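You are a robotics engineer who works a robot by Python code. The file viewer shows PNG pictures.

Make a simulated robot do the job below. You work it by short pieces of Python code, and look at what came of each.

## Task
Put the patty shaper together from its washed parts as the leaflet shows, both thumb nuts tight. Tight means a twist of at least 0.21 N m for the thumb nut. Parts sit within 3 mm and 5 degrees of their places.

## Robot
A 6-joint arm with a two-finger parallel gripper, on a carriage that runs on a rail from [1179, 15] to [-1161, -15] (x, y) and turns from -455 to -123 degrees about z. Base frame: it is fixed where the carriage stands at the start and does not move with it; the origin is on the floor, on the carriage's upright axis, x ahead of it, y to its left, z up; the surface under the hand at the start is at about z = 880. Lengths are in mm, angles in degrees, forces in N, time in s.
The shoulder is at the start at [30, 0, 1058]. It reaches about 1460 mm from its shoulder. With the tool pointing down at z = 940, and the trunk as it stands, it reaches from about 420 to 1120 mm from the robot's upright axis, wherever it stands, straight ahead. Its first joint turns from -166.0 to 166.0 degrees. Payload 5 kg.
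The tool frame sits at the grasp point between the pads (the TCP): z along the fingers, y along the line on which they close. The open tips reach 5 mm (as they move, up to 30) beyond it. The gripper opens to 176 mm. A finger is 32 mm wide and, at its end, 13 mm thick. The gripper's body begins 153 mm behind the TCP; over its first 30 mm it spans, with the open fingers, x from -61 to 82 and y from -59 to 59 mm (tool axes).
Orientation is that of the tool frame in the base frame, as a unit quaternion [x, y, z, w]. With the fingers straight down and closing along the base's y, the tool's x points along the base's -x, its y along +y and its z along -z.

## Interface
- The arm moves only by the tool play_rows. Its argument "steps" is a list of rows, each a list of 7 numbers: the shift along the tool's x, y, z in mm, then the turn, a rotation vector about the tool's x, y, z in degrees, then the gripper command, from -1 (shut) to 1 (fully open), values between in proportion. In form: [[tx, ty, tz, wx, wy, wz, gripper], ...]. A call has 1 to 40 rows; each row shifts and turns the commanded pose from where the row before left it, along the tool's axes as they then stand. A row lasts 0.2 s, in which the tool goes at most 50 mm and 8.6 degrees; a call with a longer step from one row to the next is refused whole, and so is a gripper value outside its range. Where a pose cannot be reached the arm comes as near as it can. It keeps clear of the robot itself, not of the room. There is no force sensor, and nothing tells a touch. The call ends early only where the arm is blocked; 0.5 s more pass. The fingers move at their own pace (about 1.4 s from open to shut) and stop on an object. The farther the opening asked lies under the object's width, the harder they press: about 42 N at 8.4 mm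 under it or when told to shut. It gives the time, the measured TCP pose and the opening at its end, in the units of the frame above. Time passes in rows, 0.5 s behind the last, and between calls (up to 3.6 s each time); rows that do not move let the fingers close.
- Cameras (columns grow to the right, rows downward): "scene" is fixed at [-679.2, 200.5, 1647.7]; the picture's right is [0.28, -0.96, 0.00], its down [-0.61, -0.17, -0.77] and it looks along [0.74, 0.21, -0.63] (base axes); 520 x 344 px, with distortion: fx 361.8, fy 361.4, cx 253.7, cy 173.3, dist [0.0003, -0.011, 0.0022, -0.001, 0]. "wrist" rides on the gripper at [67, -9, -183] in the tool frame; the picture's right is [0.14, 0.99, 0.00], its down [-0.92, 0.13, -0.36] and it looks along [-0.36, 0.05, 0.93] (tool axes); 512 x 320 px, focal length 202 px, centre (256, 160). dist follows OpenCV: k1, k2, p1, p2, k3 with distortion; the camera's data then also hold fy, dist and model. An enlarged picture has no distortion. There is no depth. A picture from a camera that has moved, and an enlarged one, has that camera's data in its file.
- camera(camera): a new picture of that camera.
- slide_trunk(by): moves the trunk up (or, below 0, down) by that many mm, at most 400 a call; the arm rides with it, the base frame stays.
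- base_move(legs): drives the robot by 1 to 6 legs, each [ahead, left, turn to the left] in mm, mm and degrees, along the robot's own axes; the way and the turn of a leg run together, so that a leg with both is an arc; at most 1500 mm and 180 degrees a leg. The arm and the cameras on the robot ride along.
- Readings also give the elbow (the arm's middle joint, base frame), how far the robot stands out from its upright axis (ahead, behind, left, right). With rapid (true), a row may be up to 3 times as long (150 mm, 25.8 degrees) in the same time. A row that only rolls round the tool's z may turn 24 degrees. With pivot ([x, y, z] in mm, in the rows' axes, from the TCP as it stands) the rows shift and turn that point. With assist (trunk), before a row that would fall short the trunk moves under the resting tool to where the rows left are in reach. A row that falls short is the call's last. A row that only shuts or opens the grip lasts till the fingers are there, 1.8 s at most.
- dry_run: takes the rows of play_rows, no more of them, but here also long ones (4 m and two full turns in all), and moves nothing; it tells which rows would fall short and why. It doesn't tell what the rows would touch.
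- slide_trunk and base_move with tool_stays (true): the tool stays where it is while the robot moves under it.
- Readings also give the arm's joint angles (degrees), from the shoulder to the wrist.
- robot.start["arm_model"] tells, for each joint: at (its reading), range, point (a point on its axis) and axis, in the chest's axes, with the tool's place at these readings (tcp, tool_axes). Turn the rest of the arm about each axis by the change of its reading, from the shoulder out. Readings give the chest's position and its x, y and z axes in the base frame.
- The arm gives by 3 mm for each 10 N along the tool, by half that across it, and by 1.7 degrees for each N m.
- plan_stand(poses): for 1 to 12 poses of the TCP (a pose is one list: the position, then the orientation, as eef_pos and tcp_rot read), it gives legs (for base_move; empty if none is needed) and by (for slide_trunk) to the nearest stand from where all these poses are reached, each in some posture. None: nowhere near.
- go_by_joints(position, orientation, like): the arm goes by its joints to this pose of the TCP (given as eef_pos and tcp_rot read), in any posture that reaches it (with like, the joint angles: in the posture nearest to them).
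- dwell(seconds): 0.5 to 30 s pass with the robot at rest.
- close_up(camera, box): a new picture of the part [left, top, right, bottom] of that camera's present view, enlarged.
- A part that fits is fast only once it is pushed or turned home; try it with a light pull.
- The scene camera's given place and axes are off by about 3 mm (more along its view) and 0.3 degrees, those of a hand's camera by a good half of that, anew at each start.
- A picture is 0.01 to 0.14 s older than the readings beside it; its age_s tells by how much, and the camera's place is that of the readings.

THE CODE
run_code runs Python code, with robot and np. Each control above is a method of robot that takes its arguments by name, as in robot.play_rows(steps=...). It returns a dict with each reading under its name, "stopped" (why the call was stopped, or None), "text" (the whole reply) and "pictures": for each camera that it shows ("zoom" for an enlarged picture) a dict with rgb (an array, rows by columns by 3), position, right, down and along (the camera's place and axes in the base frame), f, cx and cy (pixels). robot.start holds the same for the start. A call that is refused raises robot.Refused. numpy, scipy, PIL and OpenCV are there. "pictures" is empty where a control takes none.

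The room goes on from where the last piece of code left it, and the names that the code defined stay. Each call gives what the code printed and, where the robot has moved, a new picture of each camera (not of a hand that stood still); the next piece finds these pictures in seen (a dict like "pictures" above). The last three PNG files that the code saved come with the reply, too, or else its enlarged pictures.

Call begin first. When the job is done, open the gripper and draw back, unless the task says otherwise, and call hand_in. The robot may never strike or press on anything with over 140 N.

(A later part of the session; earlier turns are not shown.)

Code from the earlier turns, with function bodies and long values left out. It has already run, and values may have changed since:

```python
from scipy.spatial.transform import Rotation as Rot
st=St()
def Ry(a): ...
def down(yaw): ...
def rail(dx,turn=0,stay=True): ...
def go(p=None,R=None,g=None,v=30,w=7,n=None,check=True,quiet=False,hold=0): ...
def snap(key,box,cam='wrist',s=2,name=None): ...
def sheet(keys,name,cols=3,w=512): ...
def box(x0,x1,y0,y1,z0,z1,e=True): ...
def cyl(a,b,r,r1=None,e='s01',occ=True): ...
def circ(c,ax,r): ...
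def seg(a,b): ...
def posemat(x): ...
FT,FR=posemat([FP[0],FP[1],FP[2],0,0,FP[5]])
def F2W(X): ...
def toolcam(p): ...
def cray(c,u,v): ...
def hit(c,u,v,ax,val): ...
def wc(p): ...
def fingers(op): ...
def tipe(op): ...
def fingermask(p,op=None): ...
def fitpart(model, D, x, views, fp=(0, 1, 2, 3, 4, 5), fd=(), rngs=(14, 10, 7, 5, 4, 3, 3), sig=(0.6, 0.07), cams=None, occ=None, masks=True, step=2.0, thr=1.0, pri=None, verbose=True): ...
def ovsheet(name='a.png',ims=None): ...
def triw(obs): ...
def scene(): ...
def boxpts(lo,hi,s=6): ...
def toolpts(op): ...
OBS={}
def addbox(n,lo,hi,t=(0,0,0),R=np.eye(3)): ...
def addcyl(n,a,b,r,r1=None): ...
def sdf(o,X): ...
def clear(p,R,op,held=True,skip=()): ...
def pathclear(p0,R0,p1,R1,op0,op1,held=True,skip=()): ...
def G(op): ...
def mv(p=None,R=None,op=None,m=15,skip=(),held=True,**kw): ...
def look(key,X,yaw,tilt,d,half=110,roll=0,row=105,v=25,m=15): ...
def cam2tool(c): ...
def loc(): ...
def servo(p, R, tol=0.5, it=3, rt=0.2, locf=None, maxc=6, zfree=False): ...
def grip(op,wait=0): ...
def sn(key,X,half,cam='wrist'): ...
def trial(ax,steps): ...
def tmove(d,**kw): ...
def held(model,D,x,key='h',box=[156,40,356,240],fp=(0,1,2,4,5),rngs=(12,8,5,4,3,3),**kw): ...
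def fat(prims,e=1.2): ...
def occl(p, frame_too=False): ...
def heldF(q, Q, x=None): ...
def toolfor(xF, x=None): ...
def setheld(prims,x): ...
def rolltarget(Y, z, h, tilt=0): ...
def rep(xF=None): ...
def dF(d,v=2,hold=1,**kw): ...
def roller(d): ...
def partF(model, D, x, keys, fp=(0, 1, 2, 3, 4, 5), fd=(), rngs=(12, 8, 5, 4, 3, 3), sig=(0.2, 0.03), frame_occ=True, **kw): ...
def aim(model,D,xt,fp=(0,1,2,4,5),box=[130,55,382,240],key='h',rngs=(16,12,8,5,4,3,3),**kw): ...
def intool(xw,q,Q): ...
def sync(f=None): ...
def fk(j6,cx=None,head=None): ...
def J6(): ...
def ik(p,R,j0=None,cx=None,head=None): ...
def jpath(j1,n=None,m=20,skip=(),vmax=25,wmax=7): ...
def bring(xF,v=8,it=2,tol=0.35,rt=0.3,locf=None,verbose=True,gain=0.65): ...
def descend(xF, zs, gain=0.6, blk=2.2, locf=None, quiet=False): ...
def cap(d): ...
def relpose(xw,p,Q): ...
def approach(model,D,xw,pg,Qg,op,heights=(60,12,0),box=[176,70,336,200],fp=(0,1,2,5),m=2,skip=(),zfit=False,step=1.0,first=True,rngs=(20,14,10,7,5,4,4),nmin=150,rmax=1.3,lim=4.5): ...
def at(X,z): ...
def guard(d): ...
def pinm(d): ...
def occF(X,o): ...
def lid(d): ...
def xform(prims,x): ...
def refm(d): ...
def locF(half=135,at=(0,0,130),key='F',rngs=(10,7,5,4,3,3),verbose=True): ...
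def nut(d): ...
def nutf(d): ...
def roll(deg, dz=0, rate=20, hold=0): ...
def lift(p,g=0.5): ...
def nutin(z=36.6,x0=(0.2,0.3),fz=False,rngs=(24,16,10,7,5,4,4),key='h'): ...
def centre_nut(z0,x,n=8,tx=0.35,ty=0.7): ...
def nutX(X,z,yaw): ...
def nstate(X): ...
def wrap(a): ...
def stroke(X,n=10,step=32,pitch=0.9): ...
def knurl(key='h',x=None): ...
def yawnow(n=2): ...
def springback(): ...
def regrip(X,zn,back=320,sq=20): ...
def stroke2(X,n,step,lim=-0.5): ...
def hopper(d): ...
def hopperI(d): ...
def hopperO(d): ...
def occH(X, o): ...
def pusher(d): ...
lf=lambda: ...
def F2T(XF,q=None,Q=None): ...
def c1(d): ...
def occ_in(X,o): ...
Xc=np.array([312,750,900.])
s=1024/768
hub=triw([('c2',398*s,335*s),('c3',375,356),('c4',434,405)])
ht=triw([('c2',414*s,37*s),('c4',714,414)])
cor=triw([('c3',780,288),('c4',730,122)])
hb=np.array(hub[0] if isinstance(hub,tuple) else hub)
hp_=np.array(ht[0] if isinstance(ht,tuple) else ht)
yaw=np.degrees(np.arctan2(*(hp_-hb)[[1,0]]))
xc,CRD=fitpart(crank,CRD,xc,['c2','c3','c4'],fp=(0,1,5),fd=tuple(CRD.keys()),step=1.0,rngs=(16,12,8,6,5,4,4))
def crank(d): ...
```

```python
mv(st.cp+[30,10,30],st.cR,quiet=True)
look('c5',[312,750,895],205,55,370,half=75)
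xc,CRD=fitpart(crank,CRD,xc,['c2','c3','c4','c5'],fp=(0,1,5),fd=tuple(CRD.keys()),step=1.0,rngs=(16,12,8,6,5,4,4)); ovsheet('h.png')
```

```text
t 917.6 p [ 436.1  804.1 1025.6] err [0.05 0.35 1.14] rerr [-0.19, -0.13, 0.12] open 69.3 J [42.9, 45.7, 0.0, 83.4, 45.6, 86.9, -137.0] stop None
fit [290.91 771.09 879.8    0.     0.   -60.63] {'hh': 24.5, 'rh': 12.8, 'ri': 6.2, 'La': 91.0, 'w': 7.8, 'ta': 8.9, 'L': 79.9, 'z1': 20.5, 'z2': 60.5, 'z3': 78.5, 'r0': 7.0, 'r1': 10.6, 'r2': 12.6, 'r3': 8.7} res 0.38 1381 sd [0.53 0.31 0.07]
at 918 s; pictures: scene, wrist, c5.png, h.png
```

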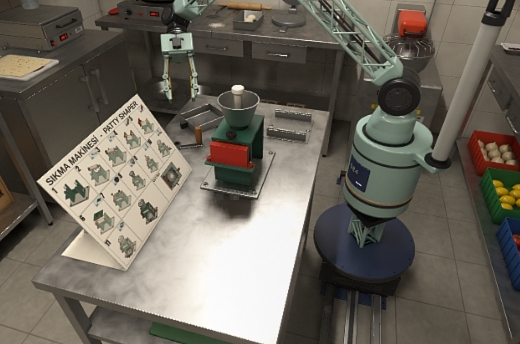

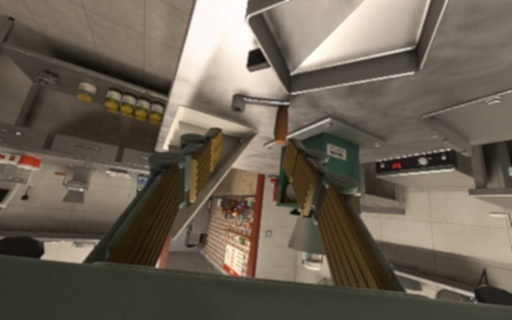

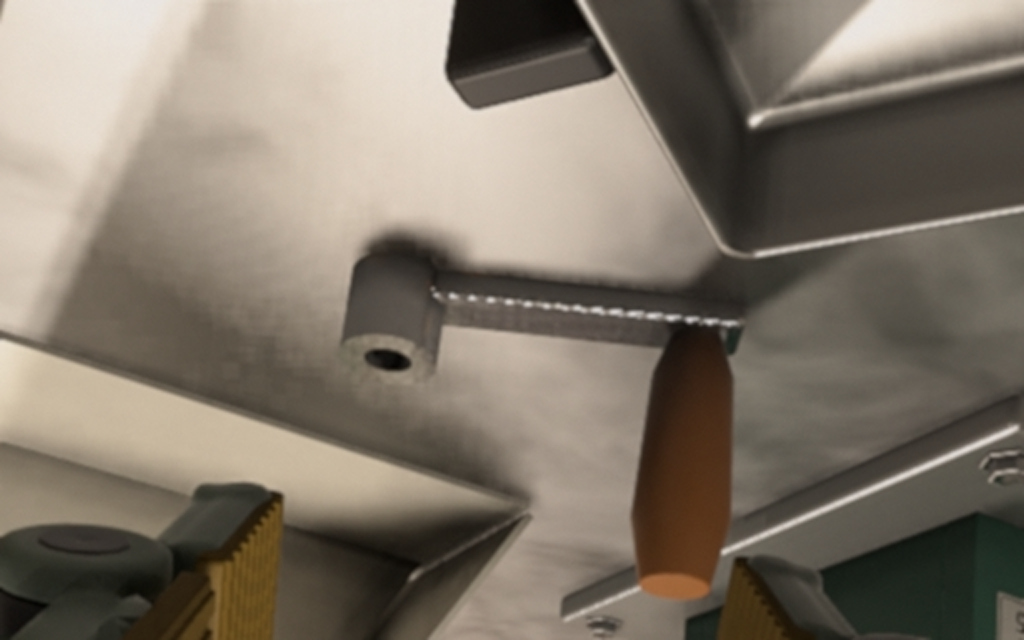

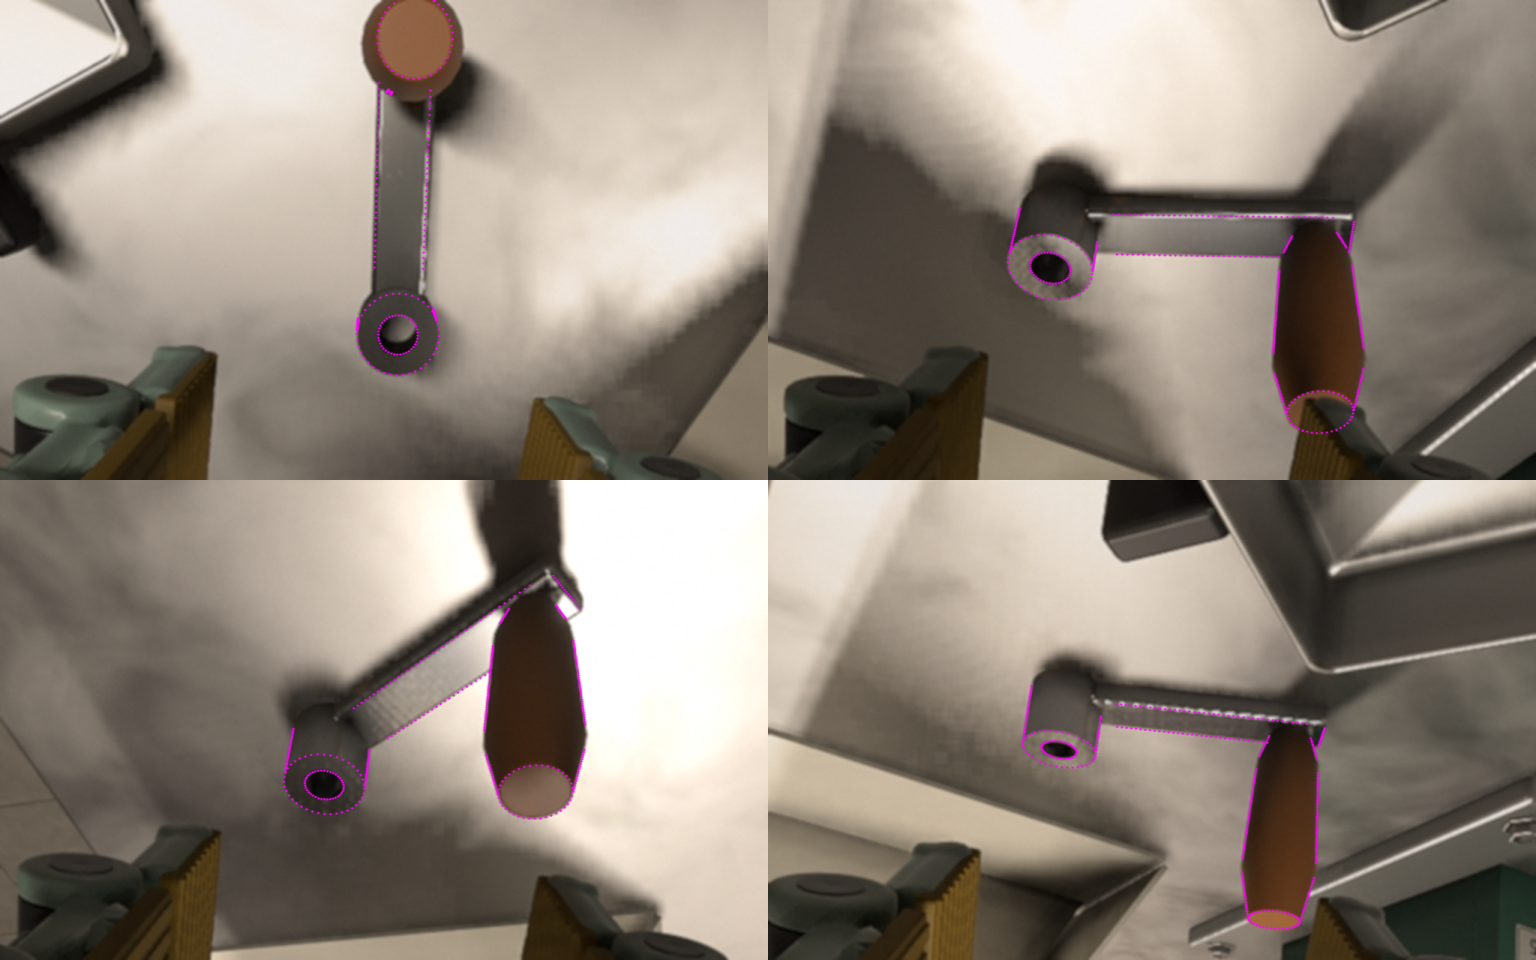

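```python
CRD={k:float(v) for k,v in CRD.items()}; CRD['hh']=24.3
tc,Rc=posemat(xc); Rc_=Rot.from_matrix(Rc)
# crank in the frame when fitted: local z -> +X, local x -> -Z
Rfit=np.array([[0,0,1],[0,1,0],[-1,0,0.]]); print(np.linalg.det(Rfit), Rfit@[1,0,0],Rfit@[0,0,1])
def cgrip(t,zt=4.0):
    # tool pose in the crank's coordinates: camera on the side away from the handle, leaning t toward that side
    Rl=down(0)*Ry(-t)
    tip=np.array([3*np.sin(np.radians(t))/np.sin(np.radians(15)),0,zt+16*np.sin(np.radians(t))])*[0.6,1,1]
    return tip-Rl.apply([0,0,29.3]),Rl
for t in (0,10,15,20,25):
    pl,Rl=cgrip(t); pg=tc+Rc@pl; Qg=Rc_*Rl
    pf=F2W(np.array([85.3,-22.6,131.2])+Rfit@pl); Qf=Rot.from_matrix(FR@Rfit)*Rl
    print(t,'tool z',Qg.apply([0,0,1]),Qf.apply([0,0,1]),'cam',Qf.apply([1,0,0]))
    print('  pick',clear(pg,Qg,50,skip=('crank','table')))
    print('  fit ',clear(pf,Qf,26,skip=('crank',)))
    for cx in (100,200,300): print('   pick ik',cx,ik(pg,Qg,cx=cx,head=110))
    for cx in (640,800,950,1100): print('   fit ik',cx,ik(pf,Qf,cx=cx,head=128.8))
print(OBS['leaflet'],OBS['leaflet2'])
```

```text
58.71931363146965, 'frame_stud56': 193.84660094243938, 'frame_stud57': 158.22851306621044, 'frame106': 15.462747466016266, 'frame107': 12.273181501047718, 'frame108': 12.273181501047718, 'frame109': 10.653766771826383, 'frame110': 28.996038639069805, 'frame111': 38.38783454602326, 'frame_stud112': 14.433674951905553, 'frame113': 174.3497934766853, 'frame114': 72.97613666736812, 'rack': 112.364541385096, 'rackA': 85.34962555887337, 'rackB': 93.48615258891095, 'tray': 142.21301495112016, 'rollB': 29.236349188964034, 'rollBg': 174.20340741737098, 'rollR': 29.20340741737106, 'rollRg': 174.2034074173711, 'rollRs': 6.102240316423259, 'capA': 150.70340741737107, 'capB': 6.803407417371076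, 'guardP': 174.70340741737107, 'guardL': 178.38747210409448, 'lidC': 66.41850874423923, 'lidP': 21.41870888430606, 'nutA': 148.59822941048762, 'nutB': 27.80523811574706, 'hopperP': 68.82651666137535, 'pusherP': 127.00964229342216}
   pick ik 100 (array([  30.8,   40.7,   91.5,  -11.1,   59.8, -213.5]), 0.0)
   pick ik 200 (array([  23.9,   39.7,   93.7,   -9.5,   59.5, -207.5]), 0.0)
   pick ik 300 (array([  16.9,   39.6,   94. ,   -7.6,   60.1, -201.7]), 0.0)
   fit ik 640 (array([  45.5,   33.6,  143.2,   81.7,   75.4, -356.8]), 0.0)
   fit ik 800 (array([  26. ,   33.7,  142.4,  101.1,   74.2, -356.1]), 0.0)
   fit ik 950 (array([   9.8,   35. ,  136.1,  115.8,   70.9, -351.7]), 0.0)
   fit ik 1100 (array([  -2.7,   37.7,  125.4,  125.8,   64.5, -345.9]), 0.0)
20 tool z [ 0.17 -0.3  -0.94] [-0.94 -0.01 -0.34] cam [-0.34 -0.    0.94]
  pick {'leaflet': 6.785206204705513, 'leaflet2': 39.28227012262441, 'frame0': 132.42360573780297, 'frame49': 184.94463565160956, 'frame50': 235.32393261758932, 'frame51': 277.87536607271056, 'frame52': 283.23356178888315, 'frame_stud53': 313.15104547275325, 'frame54': 196.22583176760736, 'frame55': 189.78964830954223, 'frame_stud56': 197.28536196083223, 'frame_stud57': 242.38259213250365, 'frame106': 166.38132594546633, 'frame107': 227.96285585328386, 'frame108': 270.5886478757402, 'frame109': 279.00186640792685, 'frame110': 188.1778833514235, 'frame111': 183.41456196537203, 'frame_stud112': 236.9719271467208, 'frame113': 181.65959714521705, 'frame114': 163.80214902005804, 'rack': 318.80073983642643, 'rackA': 318.7566193201112, 'rackB': 397.5600560740244, 'tray': 48.69017558076242, 'rollB': 195.02479009606574, 'rollBg': 215.73112927508225, 'rollR': 239.27395035760085, 'rollRg': 256.20979902034526, 'rollRs': 259.32040449984487, 'capA': 199.87201035612176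, 'capB': 194.17429296647475, 'guardP': 201.6896909473641, 'guardL': 188.3469449216102, 'lidC': 202.5595586021998, 'lidP': 172.84331029845129, 'nutA': 229.79654421162115, 'nutB': 224.37982892867277, 'hopperP': 190.1232532104718, 'pusherP': 219.41358105844336}
  fit  {'table': 116.45538507487731, 'leaflet': 233.33811201261423, 'leaflet2': 243.69285248825057, 'frame0': 105.75208020833759, 'frame49': 155.53573017390764, 'frame50': 154.5187530375634, 'frame51': 154.5187530375634, 'frame52': 154.37780728785916, 'frame_stud53': 184.4384569001478, 'frame54': 156.7360338686809, 'frame55': 158.72186515320365, 'frame_stud56': 193.69601679968443, 'frame_stud57': 158.23113638562367, 'frame106': 16.595512970248798, 'frame107': 12.355195801171504, 'frame108': 12.355195801171504, 'frame109': 10.65639009237674, 'frame110': 29.030848004942158, 'frame111': 38.38856267829375, 'frame_stud112': 14.436298173933418, 'frame113': 174.09220437736067, 'frame114': 74.09696581550506, 'rack': 128.5536912821134, 'rackA': 100.46464047622295, 'rackB': 113.09728490925221, 'tray': 152.03963128494954, 'rollB': 29.21758389725237, 'rollBg': 174.2060307379213, 'rollR': 29.206030737921417, 'rollRg': 174.20603073792145, 'rollRs': 6.1024741091650405, 'capA': 150.70603073792142, 'capB': 6.806030737921432, 'guardP': 174.70603073792142, 'guardL': 178.23579339052802, 'lidC': 66.83902479846448, 'lidP': 22.370163724900266, 'nutA': 148.79493144518523, 'nutB': 28.149954413033125, 'hopperP': 69.52221801732742, 'pusherP': 127.84594241122365}
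   pick ik 100 (array([  29.5,   42.8,   88.1,  -13.6,   65.5, -211.4]), 0.0)
   pick ik 200 (array([  22.8,   41.9,   90.1,  -11.5,   65.6, -205.8]), 0.0)
   pick ik 300 (array([  16. ,   41.9,   90.1,   -9.2,   66.4, -200.4]), 0.0)
   fit ik 640 (array([  44.5,   30.1,  142.9,   81.1,   71. , -352.6]), 0.0)
   fit ik 800 (array([  25. ,   30.3,  141.7,  100.1,   68.4, -351.7]), 0.0)
   fit ik 950 (array([   9. ,   32. ,  135.2,  114.2,   64.2, -347.5]), 0.0)
   fit ik 1100 (array([  -3.2,   35.3,  124.4,  123.2,   57.6, -342. ]), 0.0)
25 tool z [ 0.21 -0.37 -0.91] [-0.91 -0.01 -0.42] cam [-0.42 -0.01  0.91]
  pick {'leaflet': 5.473841665848145, 'leaflet2': 36.856252431389855, 'frame0': 132.44364692802566, 'frame49': 186.51116637647272, 'frame50': 238.23794649829483, 'frame51': 280.71630912684077, 'frame52': 290.4407394733337, 'frame_stud53': 314.6218382254335, 'frame54': 199.35269311829276, 'frame55': 199.3526931182928, 'frame_stud56': 199.39235875527243, 'frame_stud57': 253.49187770433792, 'frame106': 166.32061086242334, 'frame107': 229.93443346262794, 'frame108': 272.6039867902875, 'frame109': 282.60769725890356, 'frame110': 191.16084670662894, 'frame111': 191.16084670662897, 'frame_stud112': 248.23489402248865, 'frame113': 183.96400473730347, 'frame114': 163.7457923372961, 'rack': 318.79038730459973, 'rackA': 318.6925233967407, 'rackB': 397.4975782911316, 'tray': 50.27250114611897, 'rollB': 198.6336287977849, 'rollBg': 218.79913375775402, 'rollR': 241.62110756495278, 'rollRg': 259.41326108088685, 'rollRs': 261.2477799087542, 'capA': 210.60173159815065, 'capB': 206.66905528613606, 'guardP': 204.32381445988892, 'guardL': 190.48611599099715, 'lidC': 216.54683096418574, 'lidP': 186.92703056913706, 'nutA': 240.9132902845266, 'nutB': 240.13486384296078, 'hopperP': 204.15437849801515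, 'pusherP': 232.9932948748708}
  fit  {'table': 116.42094961330668, 'leaflet': 234.88411659960013, 'leaflet2': 245.17262339196188, 'frame0': 105.71764474676695, 'frame49': 155.40859153570727, 'frame50': 154.47892838991828, 'frame51': 154.47892838991828, 'frame52': 154.38114577123406, 'frame_stud53': 184.27184263335965, 'frame54': 156.69677274627665, 'frame55': 158.7251122675407, 'frame_stud56': 193.53737452685795, 'frame_stud57': 158.23447486755154, 'frame106': 17.2040966184502, 'frame107': 11.992954605399351, 'frame108': 11.992954605399351, 'frame109': 10.659728575751643, 'frame110': 28.878542774314884, 'frame111': 38.3894895513482, 'frame_stud112': 14.439636531970086, 'frame113': 173.80386660987557, 'frame114': 75.33071126997547, 'rack': 144.722670138161, 'rackA': 115.19269642570602, 'rackB': 131.39106347781646, 'tray': 162.88585322826262, 'rollB': 29.210326785249553, 'rollBg': 174.20936922129624, 'rollR': 29.20936922129635, 'rollRg': 174.20936922129636, 'rollRs': 6.1027116465926134, 'capA': 150.70936922129636, 'capB': 6.809369221296336, 'guardP': 174.70936922129636, 'guardL': 178.07648404402596, 'lidC': 67.31435229560931, 'lidP': 23.250888542153753, 'nutA': 149.01836615502572, 'nutB': 28.33521928888766, 'hopperP': 70.29328256514195, 'pusherP': 128.76510232481218}
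   pick ik 100 (array([  28.3,   45. ,   84.7,  -15.8,   71.2, -209.8]), 0.0)
   pick ik 200 (array([  21.8,   44.3,   86.4,  -13.3,   71.5, -204.4]), 0.0)
   pick ik 300 (array([  15.2,   44.4,   86.2,  -10.6,   72.7, -199.3]), 0.0)
   fit ik 640 (array([  43.2,   26.7,  142.3,   79.9,   66.5, -348. ]), 0.0)
   fit ik 800 (array([  23.7,   27.1,  140.8,   98.4,   62.6, -346.8]), 0.0)
   fit ik 950 (array([   8. ,   29.3,  133.9,  111.7,   57.6, -342.8]), 0.0)
   fit ik 1100 (array([  -4. ,   33.2,  122.9,  119.7,   50.8, -337.2]), 0.0)
('box', array([-240.,    0.,   -6.]), array([190., 306.,   2.]), array([  0., 666., 880.]), array([[ 1.  ,  0.  ,  0.  ],
       [ 0.  ,  0.5 , -0.87],
       [ 0.  ,  0.87,  0.5 ]])) ('box', array([-240.,  700.,  880.]), array([190., 860., 920.]), array([0., 0., 0.]), array([[1., 0., 0.],
       [0., 1., 0.],
       [0., 0., 1.]]))
at 918 s; pictures: none, as the robot has not moved
```

```python
def c3_(d,n=3): return [(k,round(v,1)) for k,v in sorted(d.items(),key=lambda kv:kv[1])[:n]]
for t in (-10,0,5,10,15):
    pl,Rl=cgrip(t); pg=tc+Rc@pl; Qg=Rc_*Rl
    pf=F2W(np.array([85.3,-22.6,131.2])+Rfit@pl); Qf=Rot.from_matrix(FR@Rfit)*Rl
    print(t,c3_(clear(pg,Qg,50,skip=('crank','table'))), c3_(clear(pg+[0,0,80],Qg,50,skip=('crank','table'))))
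    d=clear(pf,Qf,26,skip=('crank',)); print('   fit',{k:round(d[k]) for k in ('table','rack','rackA','rackB','tray')})
    j=ik(pf,Qf,cx=950,head=128.8)[0]; print('   ',j)
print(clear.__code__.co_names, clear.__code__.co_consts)
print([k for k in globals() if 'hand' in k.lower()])
print(robot.start['arm_model'])
```

```text
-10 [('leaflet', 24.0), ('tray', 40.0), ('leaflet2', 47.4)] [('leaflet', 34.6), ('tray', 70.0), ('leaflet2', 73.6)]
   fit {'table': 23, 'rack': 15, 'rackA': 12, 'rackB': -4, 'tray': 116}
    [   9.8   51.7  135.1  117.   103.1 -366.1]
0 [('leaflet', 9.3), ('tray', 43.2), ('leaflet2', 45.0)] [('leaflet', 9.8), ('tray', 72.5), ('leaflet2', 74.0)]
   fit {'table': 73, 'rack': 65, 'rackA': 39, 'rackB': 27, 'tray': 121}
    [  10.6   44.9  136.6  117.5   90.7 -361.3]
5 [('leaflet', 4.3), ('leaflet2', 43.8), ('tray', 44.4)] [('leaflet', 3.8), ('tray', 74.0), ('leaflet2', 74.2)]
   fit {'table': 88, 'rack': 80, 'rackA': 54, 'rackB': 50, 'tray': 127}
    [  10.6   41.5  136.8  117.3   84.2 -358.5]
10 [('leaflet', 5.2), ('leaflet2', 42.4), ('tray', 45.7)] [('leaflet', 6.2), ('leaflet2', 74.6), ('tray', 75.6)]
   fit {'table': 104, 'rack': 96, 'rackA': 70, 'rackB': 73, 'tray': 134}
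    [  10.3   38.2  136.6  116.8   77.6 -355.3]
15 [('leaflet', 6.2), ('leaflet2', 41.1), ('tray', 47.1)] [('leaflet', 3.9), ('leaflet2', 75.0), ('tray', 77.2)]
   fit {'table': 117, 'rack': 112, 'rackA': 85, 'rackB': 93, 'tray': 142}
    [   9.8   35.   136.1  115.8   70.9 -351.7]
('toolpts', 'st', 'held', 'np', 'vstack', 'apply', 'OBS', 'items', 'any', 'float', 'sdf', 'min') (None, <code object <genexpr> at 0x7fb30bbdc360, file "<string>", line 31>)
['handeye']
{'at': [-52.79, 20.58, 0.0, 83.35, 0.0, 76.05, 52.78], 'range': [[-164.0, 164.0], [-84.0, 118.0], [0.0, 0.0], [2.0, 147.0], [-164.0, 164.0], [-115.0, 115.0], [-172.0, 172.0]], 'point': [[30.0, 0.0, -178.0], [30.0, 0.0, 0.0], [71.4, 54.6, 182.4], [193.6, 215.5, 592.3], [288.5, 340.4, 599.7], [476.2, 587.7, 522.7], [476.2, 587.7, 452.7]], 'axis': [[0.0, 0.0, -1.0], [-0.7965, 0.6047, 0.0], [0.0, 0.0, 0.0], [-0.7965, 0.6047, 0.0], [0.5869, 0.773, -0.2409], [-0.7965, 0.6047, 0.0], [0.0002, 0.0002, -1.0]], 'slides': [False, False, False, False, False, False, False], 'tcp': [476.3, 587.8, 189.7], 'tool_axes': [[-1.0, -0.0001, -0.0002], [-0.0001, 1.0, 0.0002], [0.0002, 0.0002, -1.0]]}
at 918 s; pictures: none, as the robot has not moved
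```

```python
t=15; Rl=down(180)*Ry(-t); pl=np.array([-1.5,0,4+16*np.sin(np.radians(t))])-Rl.apply([0,0,29.3])
pg=tc+Rc@pl; Qg=Rc_*Rl; ax=Qg.apply([0,0,-1])
print(pl,Qg.apply([0,0,1]),Qg.apply([1,0,0]))
del OBS['crank']
addcyl('crankH',tc+Rc@[80,0,0],tc+Rc@[80,0,79],13); addbox('crankA',[-13,-13,0],[92,13,25],tc,Rc)
for h in (0,50,120): print(h,c3_(clear(pg+ax*h,Qg,54,skip=('crankA','table')),4))
mv(st.cp+[0,0,110],st.cR,quiet=True)
mv(pg+ax*130+[30,0,0],Qg,op=56,quiet=True)
mv(pg+ax*70,Qg,hold=2)
sync(); x0=intool(xc,st.q,st.Q)
x=aim(crank,CRD,x0,fp=(0,1,5),box=[186,20,326,180],step=1.0,rngs=(14,10,7,5,4,3,3)); print(x-x0); ovsheet('h.png')
```

```text
[ 6.08 -0.   36.44] [-0.13  0.23 -0.97] [ 0.47 -0.84 -0.26]
0 [('tray', 37.4), ('crankH', 37.6), ('leaflet2', 47.4), ('leaflet', 48.3)]
50 [('crankH', 37.6), ('tray', 52.4), ('leaflet', 54.8), ('lidP', 58.5)]
120 [('crankH', 51.2), ('hopperP', 65.7), ('leaflet', 68.0), ('tray', 89.9)]
t 923.3 p [304.3 751.4 984.3] err [1.52 1.41 0.44] rerr [-0.36, -0.41, -0.07] open 55.7 J [15.8, 27.8, 0.0, 108.0, 2.7, 29.8, -8.4] stop None
fit [  2.68   2.26 107.55 179.79  14.47   0.25] {} res 0.43 308 sd [0.05 0.06 0.06]
[-0.44 -0.37  0.    0.    0.    0.34]
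at 923 s; pictures: scene, wrist, h.png
```

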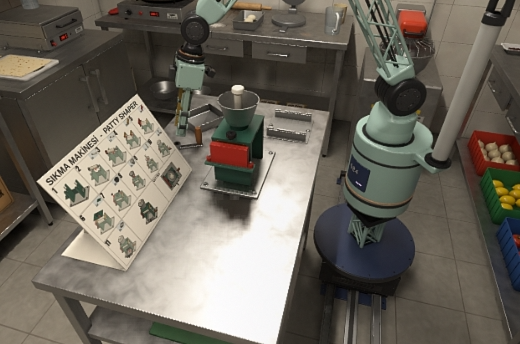

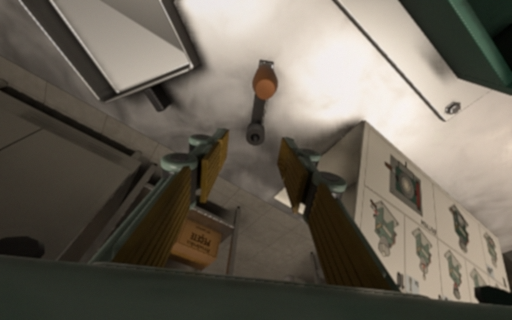

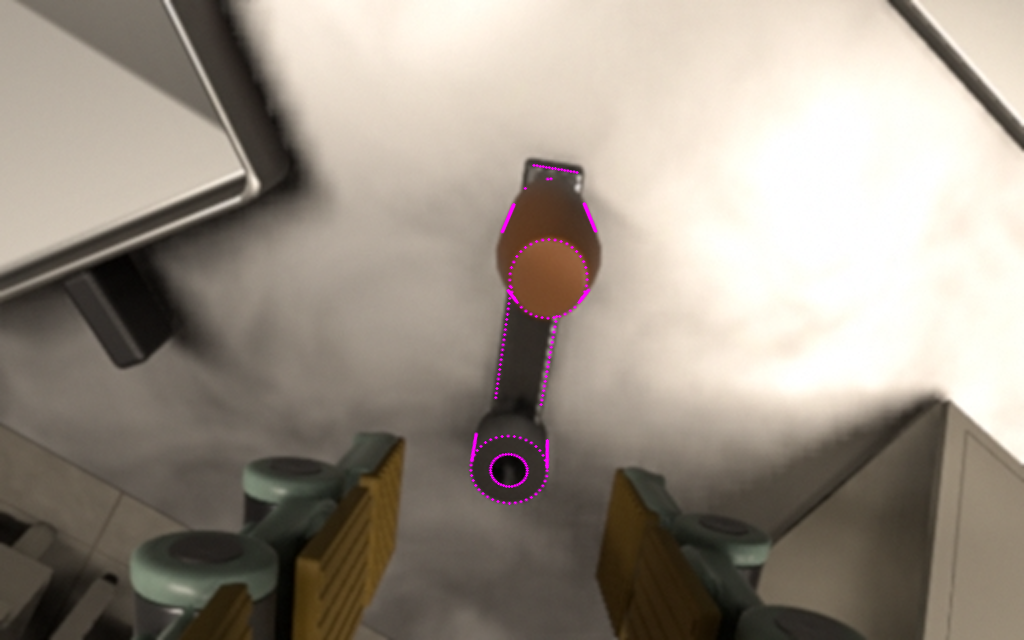

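```python
x,xt=approach(crank,CRD,xc,pg,Qg,56,heights=(70,30,8,0),box=[186,20,326,180],fp=(0,1,5),first=False,nmin=120,step=1.0)
x1=aim(crank,CRD,x,fp=(0,1,5),box=[186,20,326,180],step=1.0,rngs=(8,5,4,3,3)); print(x1-xt); ovsheet('h.png')
```

```text
h 70 part off [-0.84  2.24  0.78] rot [-0.2  -0.53  0.3 ] [  0.49 337.  ] vs expected [-0.42 -0.39  0.  ]
h 30 part off [ 0.85 -1.52 -0.31] rot [0.22 0.15 0.11] [  0.71 315.  ] vs expected [-0.6  -0.96  0.  ]
h 8 part off [1.38 0.62 1.16] rot [-0.32 -0.14 -0.26] [  0.61 304.  ] vs expected [-1.13  0.27  0.  ]
h 0 part off [-0.97  0.41 -0.07] rot [0.22 0.07 0.13] [  0.59 306.  ] vs expected [-0.84 -0.8   0.  ]
fit [   3.62   -0.3    36.71 -179.77   15.07    0.31] {} res 0.67 287 sd [0.04 0.05 0.06]
[   0.06   -0.3    -0.07 -359.77    0.07    0.31]
at 928 s; pictures: scene, wrist, h.png
```

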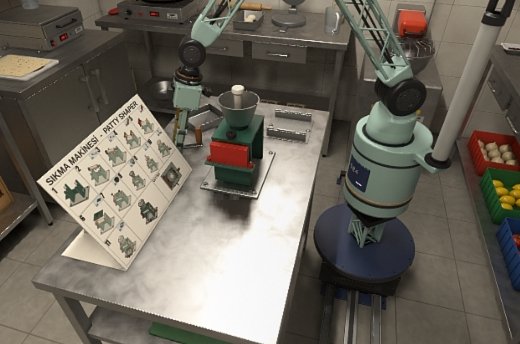

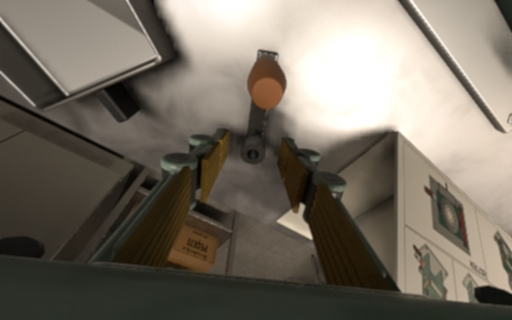

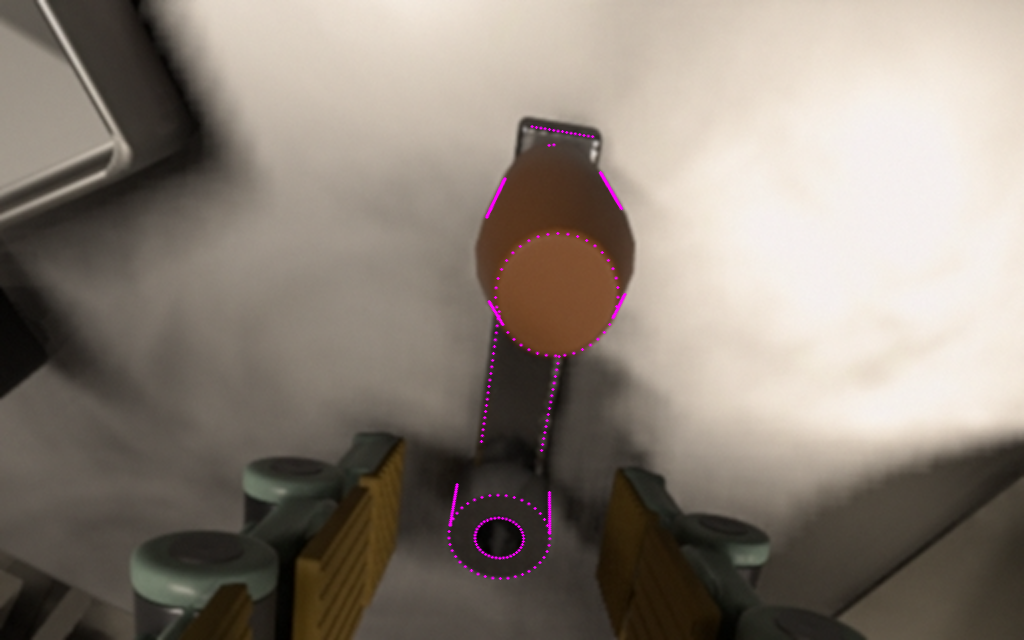

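```python
grip(36); grip(28); grip(8,wait=2)
x2=aim(crank,CRD,x1,fp=(0,1,5),box=[186,20,326,180],step=1.0,rngs=(8,5,4,3,3)); print(x2-x1)
go(st.cp+[0,0,8],v=3,quiet=True); go(st.cp+[0,0,25],v=8,hold=2)
x3=aim(crank,CRD,x2,fp=(0,1,2,3,4,5),box=[186,20,326,180],step=1.0,rngs=(12,8,5,4,3,3)); print(x3-x2); ovsheet('h.png')
```

```text
opening 35.6
opening 27.6
opening 26.0
fit [   3.71    0.23   36.71 -179.77   15.07   -0.43] {} res 0.68 247 sd [0.04 0.07 0.07]
[ 0.09  0.53  0.    0.    0.   -0.75]
t 932.6 p [294.6 764.8 948.3] err [ 0.12 -1.92 -1.06] rerr [0.31, 0.2, -0.05] open 26.0 J [15.7, 30.7, 0.0, 108.1, 4.1, 26.0, -9.5] stop None
fit [   3.43   -0.09   35.7  -179.57   14.69   -0.17] {} res 0.76 105 sd [0.24 0.12 0.51 0.13 0.16 0.19]
[-0.28 -0.32 -1.01  0.2  -0.37  0.27]
at 933 s; pictures: scene, wrist, h.png
```

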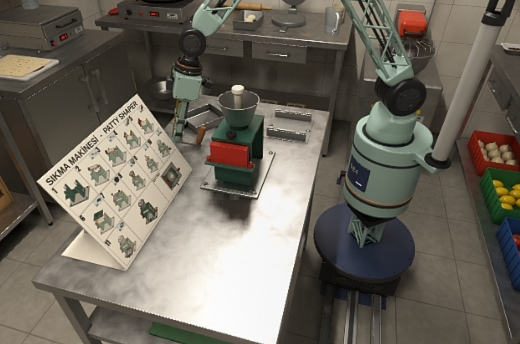

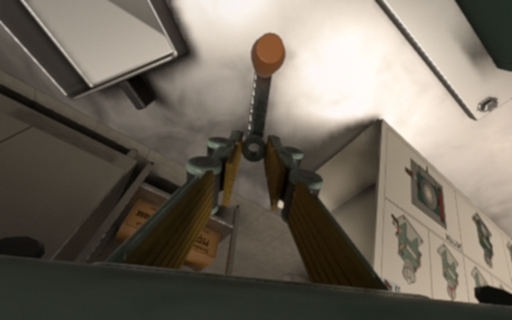

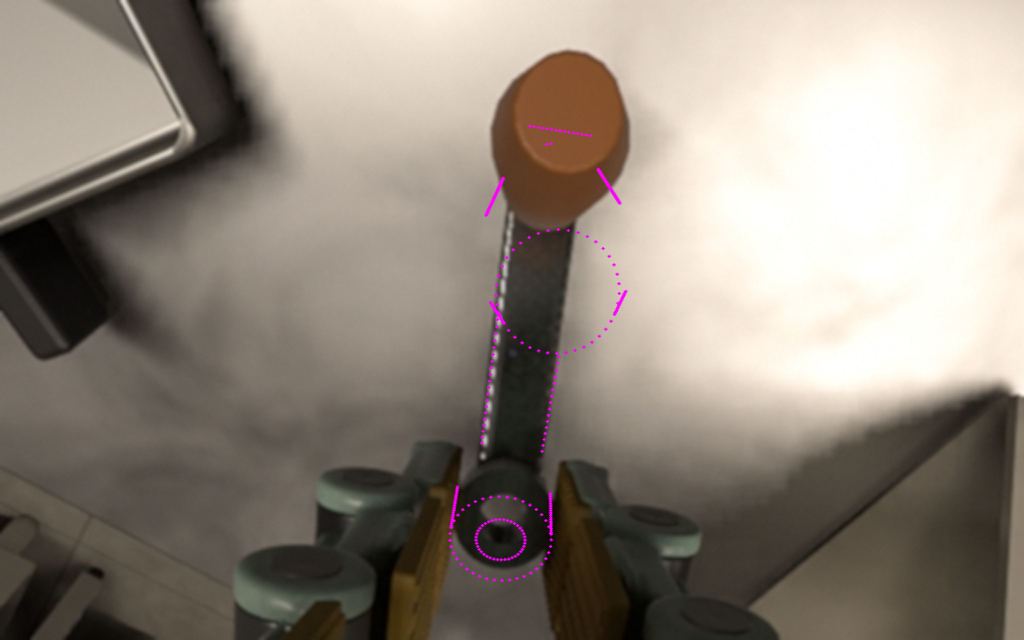

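```python
def rotabout(x,piv,ang):
    t,R=posemat(x); pv=t+R@np.array(piv,float); R2=R@Rot.from_euler('y',ang,degrees=True).as_matrix()
    return np.r_[pv-R2@np.array(piv,float),Rot.from_matrix(R2).as_euler('xyz',degrees=True)]
for a in (22,):
    x3=aim(crank,CRD,rotabout(x2,[0,0,12],a),fp=(0,1,2,3,4,5),box=[186,20,326,180],step=1.0,rngs=(30,20,12,8,5,4,3,3)); print(x3)
ovsheet('h.png')
q,Q=loc(); t,R=posemat(x3); tw=q+Q.apply(t); Rw=Q.as_matrix()@R
print('hub base',tw,'arm end bottom',tw+Rw@[91,0,0], Rot.from_matrix(Rw).as_euler('xyz',degrees=True))
# fixed point of the turn, in the crank's coordinates
t2,R2=posemat(x2); A=(R-R2)[:,[0,2]]; print('pivot',np.linalg.lstsq(A,t2-t,rcond=None)[0])
snap('sc',[170,105,230,160],cam='scene',s=2,name='s.png')
```

```text
fit [   0.11    0.03   36.78 -180.09   -5.57   -0.42] {} res 0.54 284 sd [0.12 0.08 0.21 0.11 0.16 0.09]
[   0.11    0.03   36.78 -180.09   -5.57   -0.42]
hub base [289.39 773.18 913.22] arm end bottom [331.41 699.29 880.73] [ -0.24  20.92 -60.38]
pivot [ 0.63 10.04]
at 933 s; pictures: h.png, s.png
```

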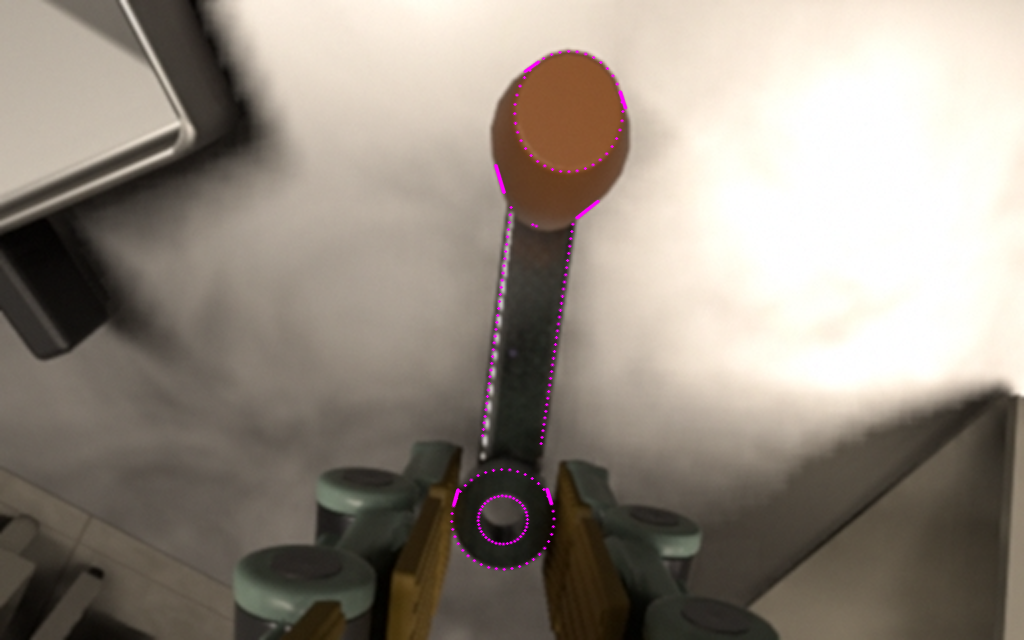

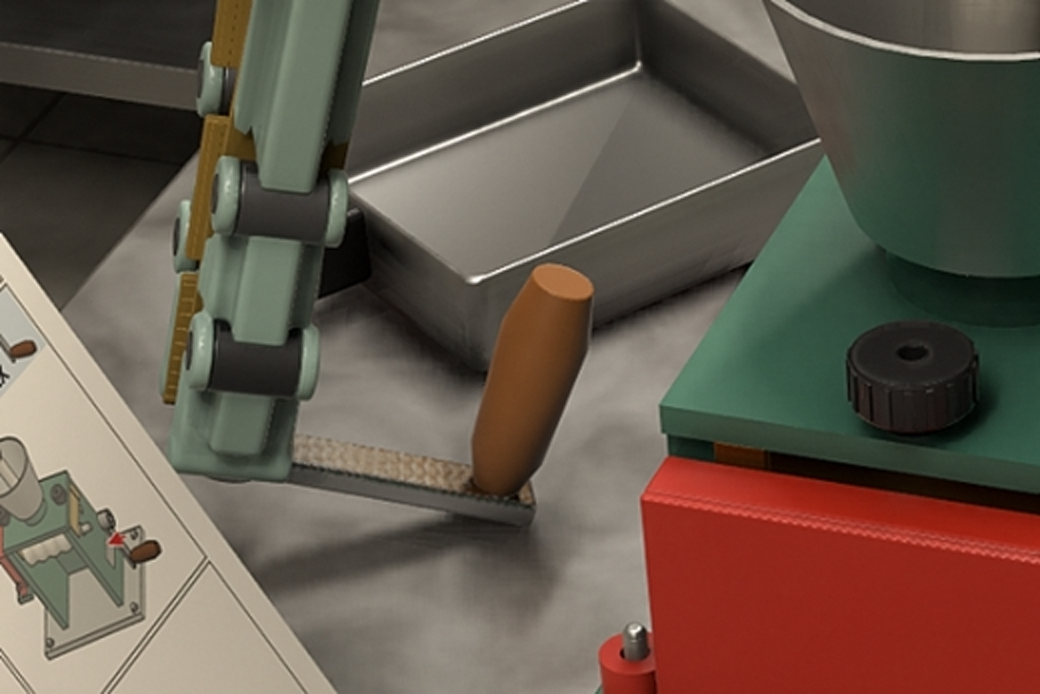

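```python
go(st.cp+[0,0,-25],v=3,quiet=True); go(st.cp+[0,0,-7.5],v=1.5,hold=2)
x4=aim(crank,CRD,x2,fp=(0,1,2,3,4,5),box=[186,20,326,180],step=1.0,rngs=(12,8,5,4,3,3)); print(x4-x2)
grip(32); grip(50,wait=1)
go(st.cp+ax*70,v=10,hold=2)
q,Q=sync(); x0=intool(xc,q,Q)
x=aim(crank,CRD,x0,fp=(0,1,5),box=[186,20,326,180],step=1.0,rngs=(14,10,7,5,4,3,3),key='c6'); print(x-x0); ovsheet('h.png')
```

```text
t 936.1 p [293.4 766.  916.3] err [-1.08 -0.72 -0.56] rerr [0.2, 0.0, -0.06] open 26.0 J [15.6, 32.8, 0.0, 109.0, 4.5, 23.1, -9.9] stop None
fit [   4.13    0.24   35.8  -180.02   15.09   -1.01] {} res 0.21 244 sd [0.07 0.08 0.16 0.08 0.06 0.07]
[ 0.42  0.02 -0.91 -0.24  0.02 -0.57]
opening 32.0
opening 50.6
t 939.6 p [303.1 749.7 982.4] err [-0.27 -1.23 -2.08] rerr [0.2, 0.0, -0.06] open 50.6 J [15.8, 27.6, 0.0, 108.8, 3.7, 28.6, -9.1] stop None
fit [   3.73    0.1   105.81 -179.88   15.23   -1.05] {} res 0.29 320 sd [0.05 0.06 0.06]
[-0.37  0.27  0.    0.    0.   -0.88]
at 940 s; pictures: scene, wrist, c6.png, h.png
```

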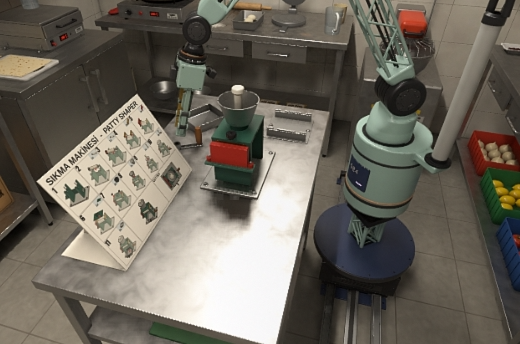

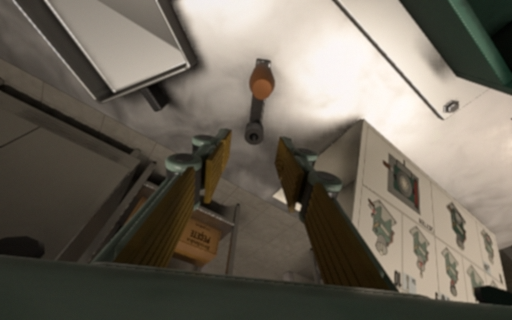

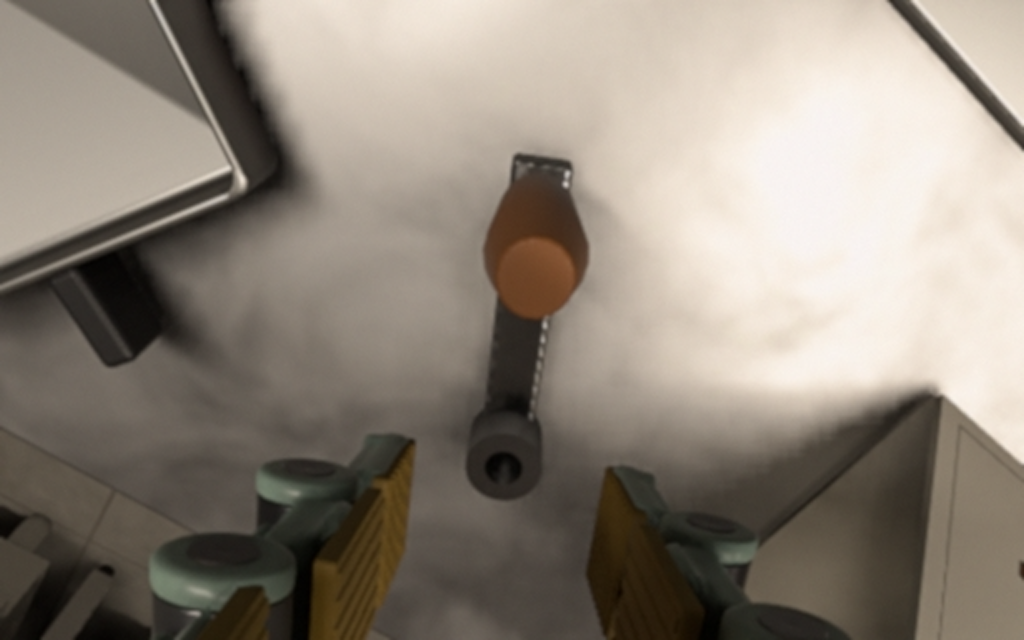

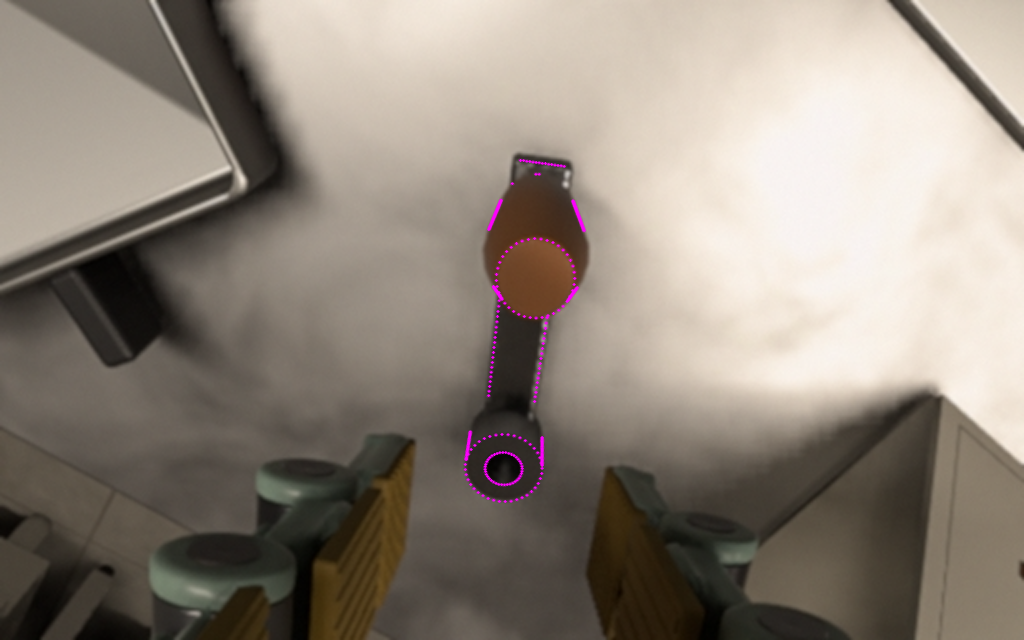

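```python
t_,R_=posemat(x); xc=np.r_[(q+Q.apply(t_))[:2],879.8,0,0,(Q*Rot.from_matrix(R_)).as_euler('xyz',degrees=True)[2]]; print(xc)
tc,Rc=posemat(xc); Rc_=Rot.from_matrix(Rc)
def agrip(t,xl=36,zt=1.5):
    Rl=down(0)*Ry(-t); return np.array([xl,0,zt+16*np.sin(np.radians(t))])-Rl.apply([0,0,30]),Rl
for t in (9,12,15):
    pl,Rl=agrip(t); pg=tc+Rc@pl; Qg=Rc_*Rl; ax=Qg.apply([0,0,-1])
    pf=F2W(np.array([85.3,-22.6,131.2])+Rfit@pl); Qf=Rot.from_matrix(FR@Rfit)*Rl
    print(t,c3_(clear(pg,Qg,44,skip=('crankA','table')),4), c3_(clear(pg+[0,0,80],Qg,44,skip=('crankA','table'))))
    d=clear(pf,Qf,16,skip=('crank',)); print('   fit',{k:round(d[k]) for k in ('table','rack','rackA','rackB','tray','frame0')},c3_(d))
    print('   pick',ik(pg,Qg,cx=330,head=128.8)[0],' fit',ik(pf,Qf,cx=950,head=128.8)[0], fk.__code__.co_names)
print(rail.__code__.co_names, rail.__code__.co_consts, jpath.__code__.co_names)
print(st.r['text'])
```

```text
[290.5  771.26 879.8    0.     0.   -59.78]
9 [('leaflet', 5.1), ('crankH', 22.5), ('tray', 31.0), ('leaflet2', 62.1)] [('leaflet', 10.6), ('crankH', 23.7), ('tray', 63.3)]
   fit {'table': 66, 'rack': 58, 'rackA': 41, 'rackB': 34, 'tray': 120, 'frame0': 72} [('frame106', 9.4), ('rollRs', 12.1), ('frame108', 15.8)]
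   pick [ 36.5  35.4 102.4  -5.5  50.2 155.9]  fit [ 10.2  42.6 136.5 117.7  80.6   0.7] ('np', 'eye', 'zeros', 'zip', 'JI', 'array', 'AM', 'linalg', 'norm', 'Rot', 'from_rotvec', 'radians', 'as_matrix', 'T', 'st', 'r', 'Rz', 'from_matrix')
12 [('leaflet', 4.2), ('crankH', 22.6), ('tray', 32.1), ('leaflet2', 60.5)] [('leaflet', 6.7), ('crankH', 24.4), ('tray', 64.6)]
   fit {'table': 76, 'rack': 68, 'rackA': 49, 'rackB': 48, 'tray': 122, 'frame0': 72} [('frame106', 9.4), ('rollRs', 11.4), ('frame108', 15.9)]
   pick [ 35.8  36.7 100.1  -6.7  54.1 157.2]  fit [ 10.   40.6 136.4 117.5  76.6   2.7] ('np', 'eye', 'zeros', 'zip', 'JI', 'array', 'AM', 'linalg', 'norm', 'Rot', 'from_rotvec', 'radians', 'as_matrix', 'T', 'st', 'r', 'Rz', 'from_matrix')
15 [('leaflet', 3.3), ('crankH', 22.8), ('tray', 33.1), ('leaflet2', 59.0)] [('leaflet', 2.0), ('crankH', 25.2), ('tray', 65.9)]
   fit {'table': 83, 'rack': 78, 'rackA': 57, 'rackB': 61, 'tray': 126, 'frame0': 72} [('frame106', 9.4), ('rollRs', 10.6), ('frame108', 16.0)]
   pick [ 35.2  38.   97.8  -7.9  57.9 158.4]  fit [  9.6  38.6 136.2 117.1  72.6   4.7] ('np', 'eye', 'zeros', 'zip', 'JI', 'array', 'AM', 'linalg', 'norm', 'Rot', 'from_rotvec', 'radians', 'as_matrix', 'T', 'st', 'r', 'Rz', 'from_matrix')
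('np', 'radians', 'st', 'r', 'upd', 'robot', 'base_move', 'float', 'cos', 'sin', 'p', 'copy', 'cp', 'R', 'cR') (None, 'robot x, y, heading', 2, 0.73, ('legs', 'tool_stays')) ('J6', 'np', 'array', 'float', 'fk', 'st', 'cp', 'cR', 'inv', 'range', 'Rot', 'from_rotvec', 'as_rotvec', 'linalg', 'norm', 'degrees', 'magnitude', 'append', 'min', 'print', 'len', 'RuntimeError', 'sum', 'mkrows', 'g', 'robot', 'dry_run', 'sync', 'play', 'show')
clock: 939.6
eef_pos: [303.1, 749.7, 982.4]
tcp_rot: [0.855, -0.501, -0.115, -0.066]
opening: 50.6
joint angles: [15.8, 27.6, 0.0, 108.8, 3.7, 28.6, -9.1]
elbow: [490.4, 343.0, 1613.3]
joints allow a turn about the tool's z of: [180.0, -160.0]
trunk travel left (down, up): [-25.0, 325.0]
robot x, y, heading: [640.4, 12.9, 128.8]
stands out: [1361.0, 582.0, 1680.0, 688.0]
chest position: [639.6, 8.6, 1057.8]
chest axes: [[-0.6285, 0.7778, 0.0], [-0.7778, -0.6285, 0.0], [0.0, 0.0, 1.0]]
at 940 s; pictures: none, as the robot has not moved
```

```python
for t in (0,4,8):
    Rl=down(180)*Ry(-t); pl=np.array([33,0,1.5+16*np.sin(np.radians(t))])-Rl.apply([0,0,30])
    pg=tc+Rc@pl; Qg=Rc_*Rl; ax=Qg.apply([0,0,-1])
    print(t,[c3_(clear(pg+ax*h,Qg,44,skip=('crankA','table')),3) for h in (0,40,80,130)])
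```

```text
0 [[('crankH', 23.1), ('tray', 29.8), ('leaflet', 35.6)], [('crankH', 23.1), ('leaflet', 42.6), ('tray', 43.9)], [('crankH', 24.9), ('leaflet', 56.3), ('tray', 60.8)], [('crankH', 58.1), ('leaflet', 68.0), ('hopperP', 96.9)]]
4 [[('crankH', 18.9), ('tray', 28.5), ('leaflet', 44.8)], [('crankH', 18.9), ('tray', 42.0), ('leaflet', 57.6)], [('crankH', 20.5), ('tray', 58.6), ('leaflet', 68.2)], [('crankH', 55.1), ('leaflet', 77.0), ('hopperP', 85.2)]]
8 [[('crankH', 15.2), ('tray', 27.0), ('lidP', 45.8)], [('crankH', 15.2), ('tray', 40.1), ('lidP', 54.8)], [('crankH', 16.4), ('tray', 56.3), ('hopperP', 67.5)], [('crankH', 52.6), ('hopperP', 75.3), ('leaflet', 86.3)]]
at 940 s; pictures: none, as the robot has not moved
```

```python
Rl=down(180); pl=np.array([35,0,2.0])-Rl.apply([0,0,30])
pg=tc+Rc@pl; Qg=Rc_*Rl; ax=Qg.apply([0,0,-1])
mv(st.cp+[0,0,35],st.cR,op=44,m=10,quiet=True)
x,xt=approach(crank,CRD,xc,pg,Qg,44,heights=(100,45,10,0),box=[186,20,326,200],fp=(0,1,5),nmin=120,step=1.0,m=10)
x1=aim(crank,CRD,x,fp=(0,1,2,5),box=[186,20,326,200],step=1.0,rngs=(8,5,4,3,3)); print(x1-xt); ovsheet('h.png')
```

```text
h 100 part off [ 0.67 -1.4   1.38] rot [ 0.23 -0.04 -0.41] [  0.84 338.  ] vs expected [ 0.93 -0.66  0.  ]
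h 45 part off [-0.64  2.47 -0.18] rot [-0.23  0.17 -0.11] [  0.44 325.  ] vs expected [1.61 0.64 0.  ]
h 10 part off [ 1.03  0.17 -0.95] rot [-0.27  0.15  0.6 ] [  0.8 332. ] vs expected [-0.15  0.08  0.  ]
h 0 part off [-1.52 -0.74  1.07] rot [ 0.31 -0.13  0.02] [  0.46 333.  ] vs expected [0.57 0.49 0.  ]
fit [ -35.86   -0.54   32.69 -179.69   -0.13    0.12] {} res 0.44 317 sd [0.05 0.06 0.21 0.06]
[  -0.86   -0.54    0.69 -359.69   -0.13    0.12]
at 946 s; pictures: scene, wrist, h.png
```

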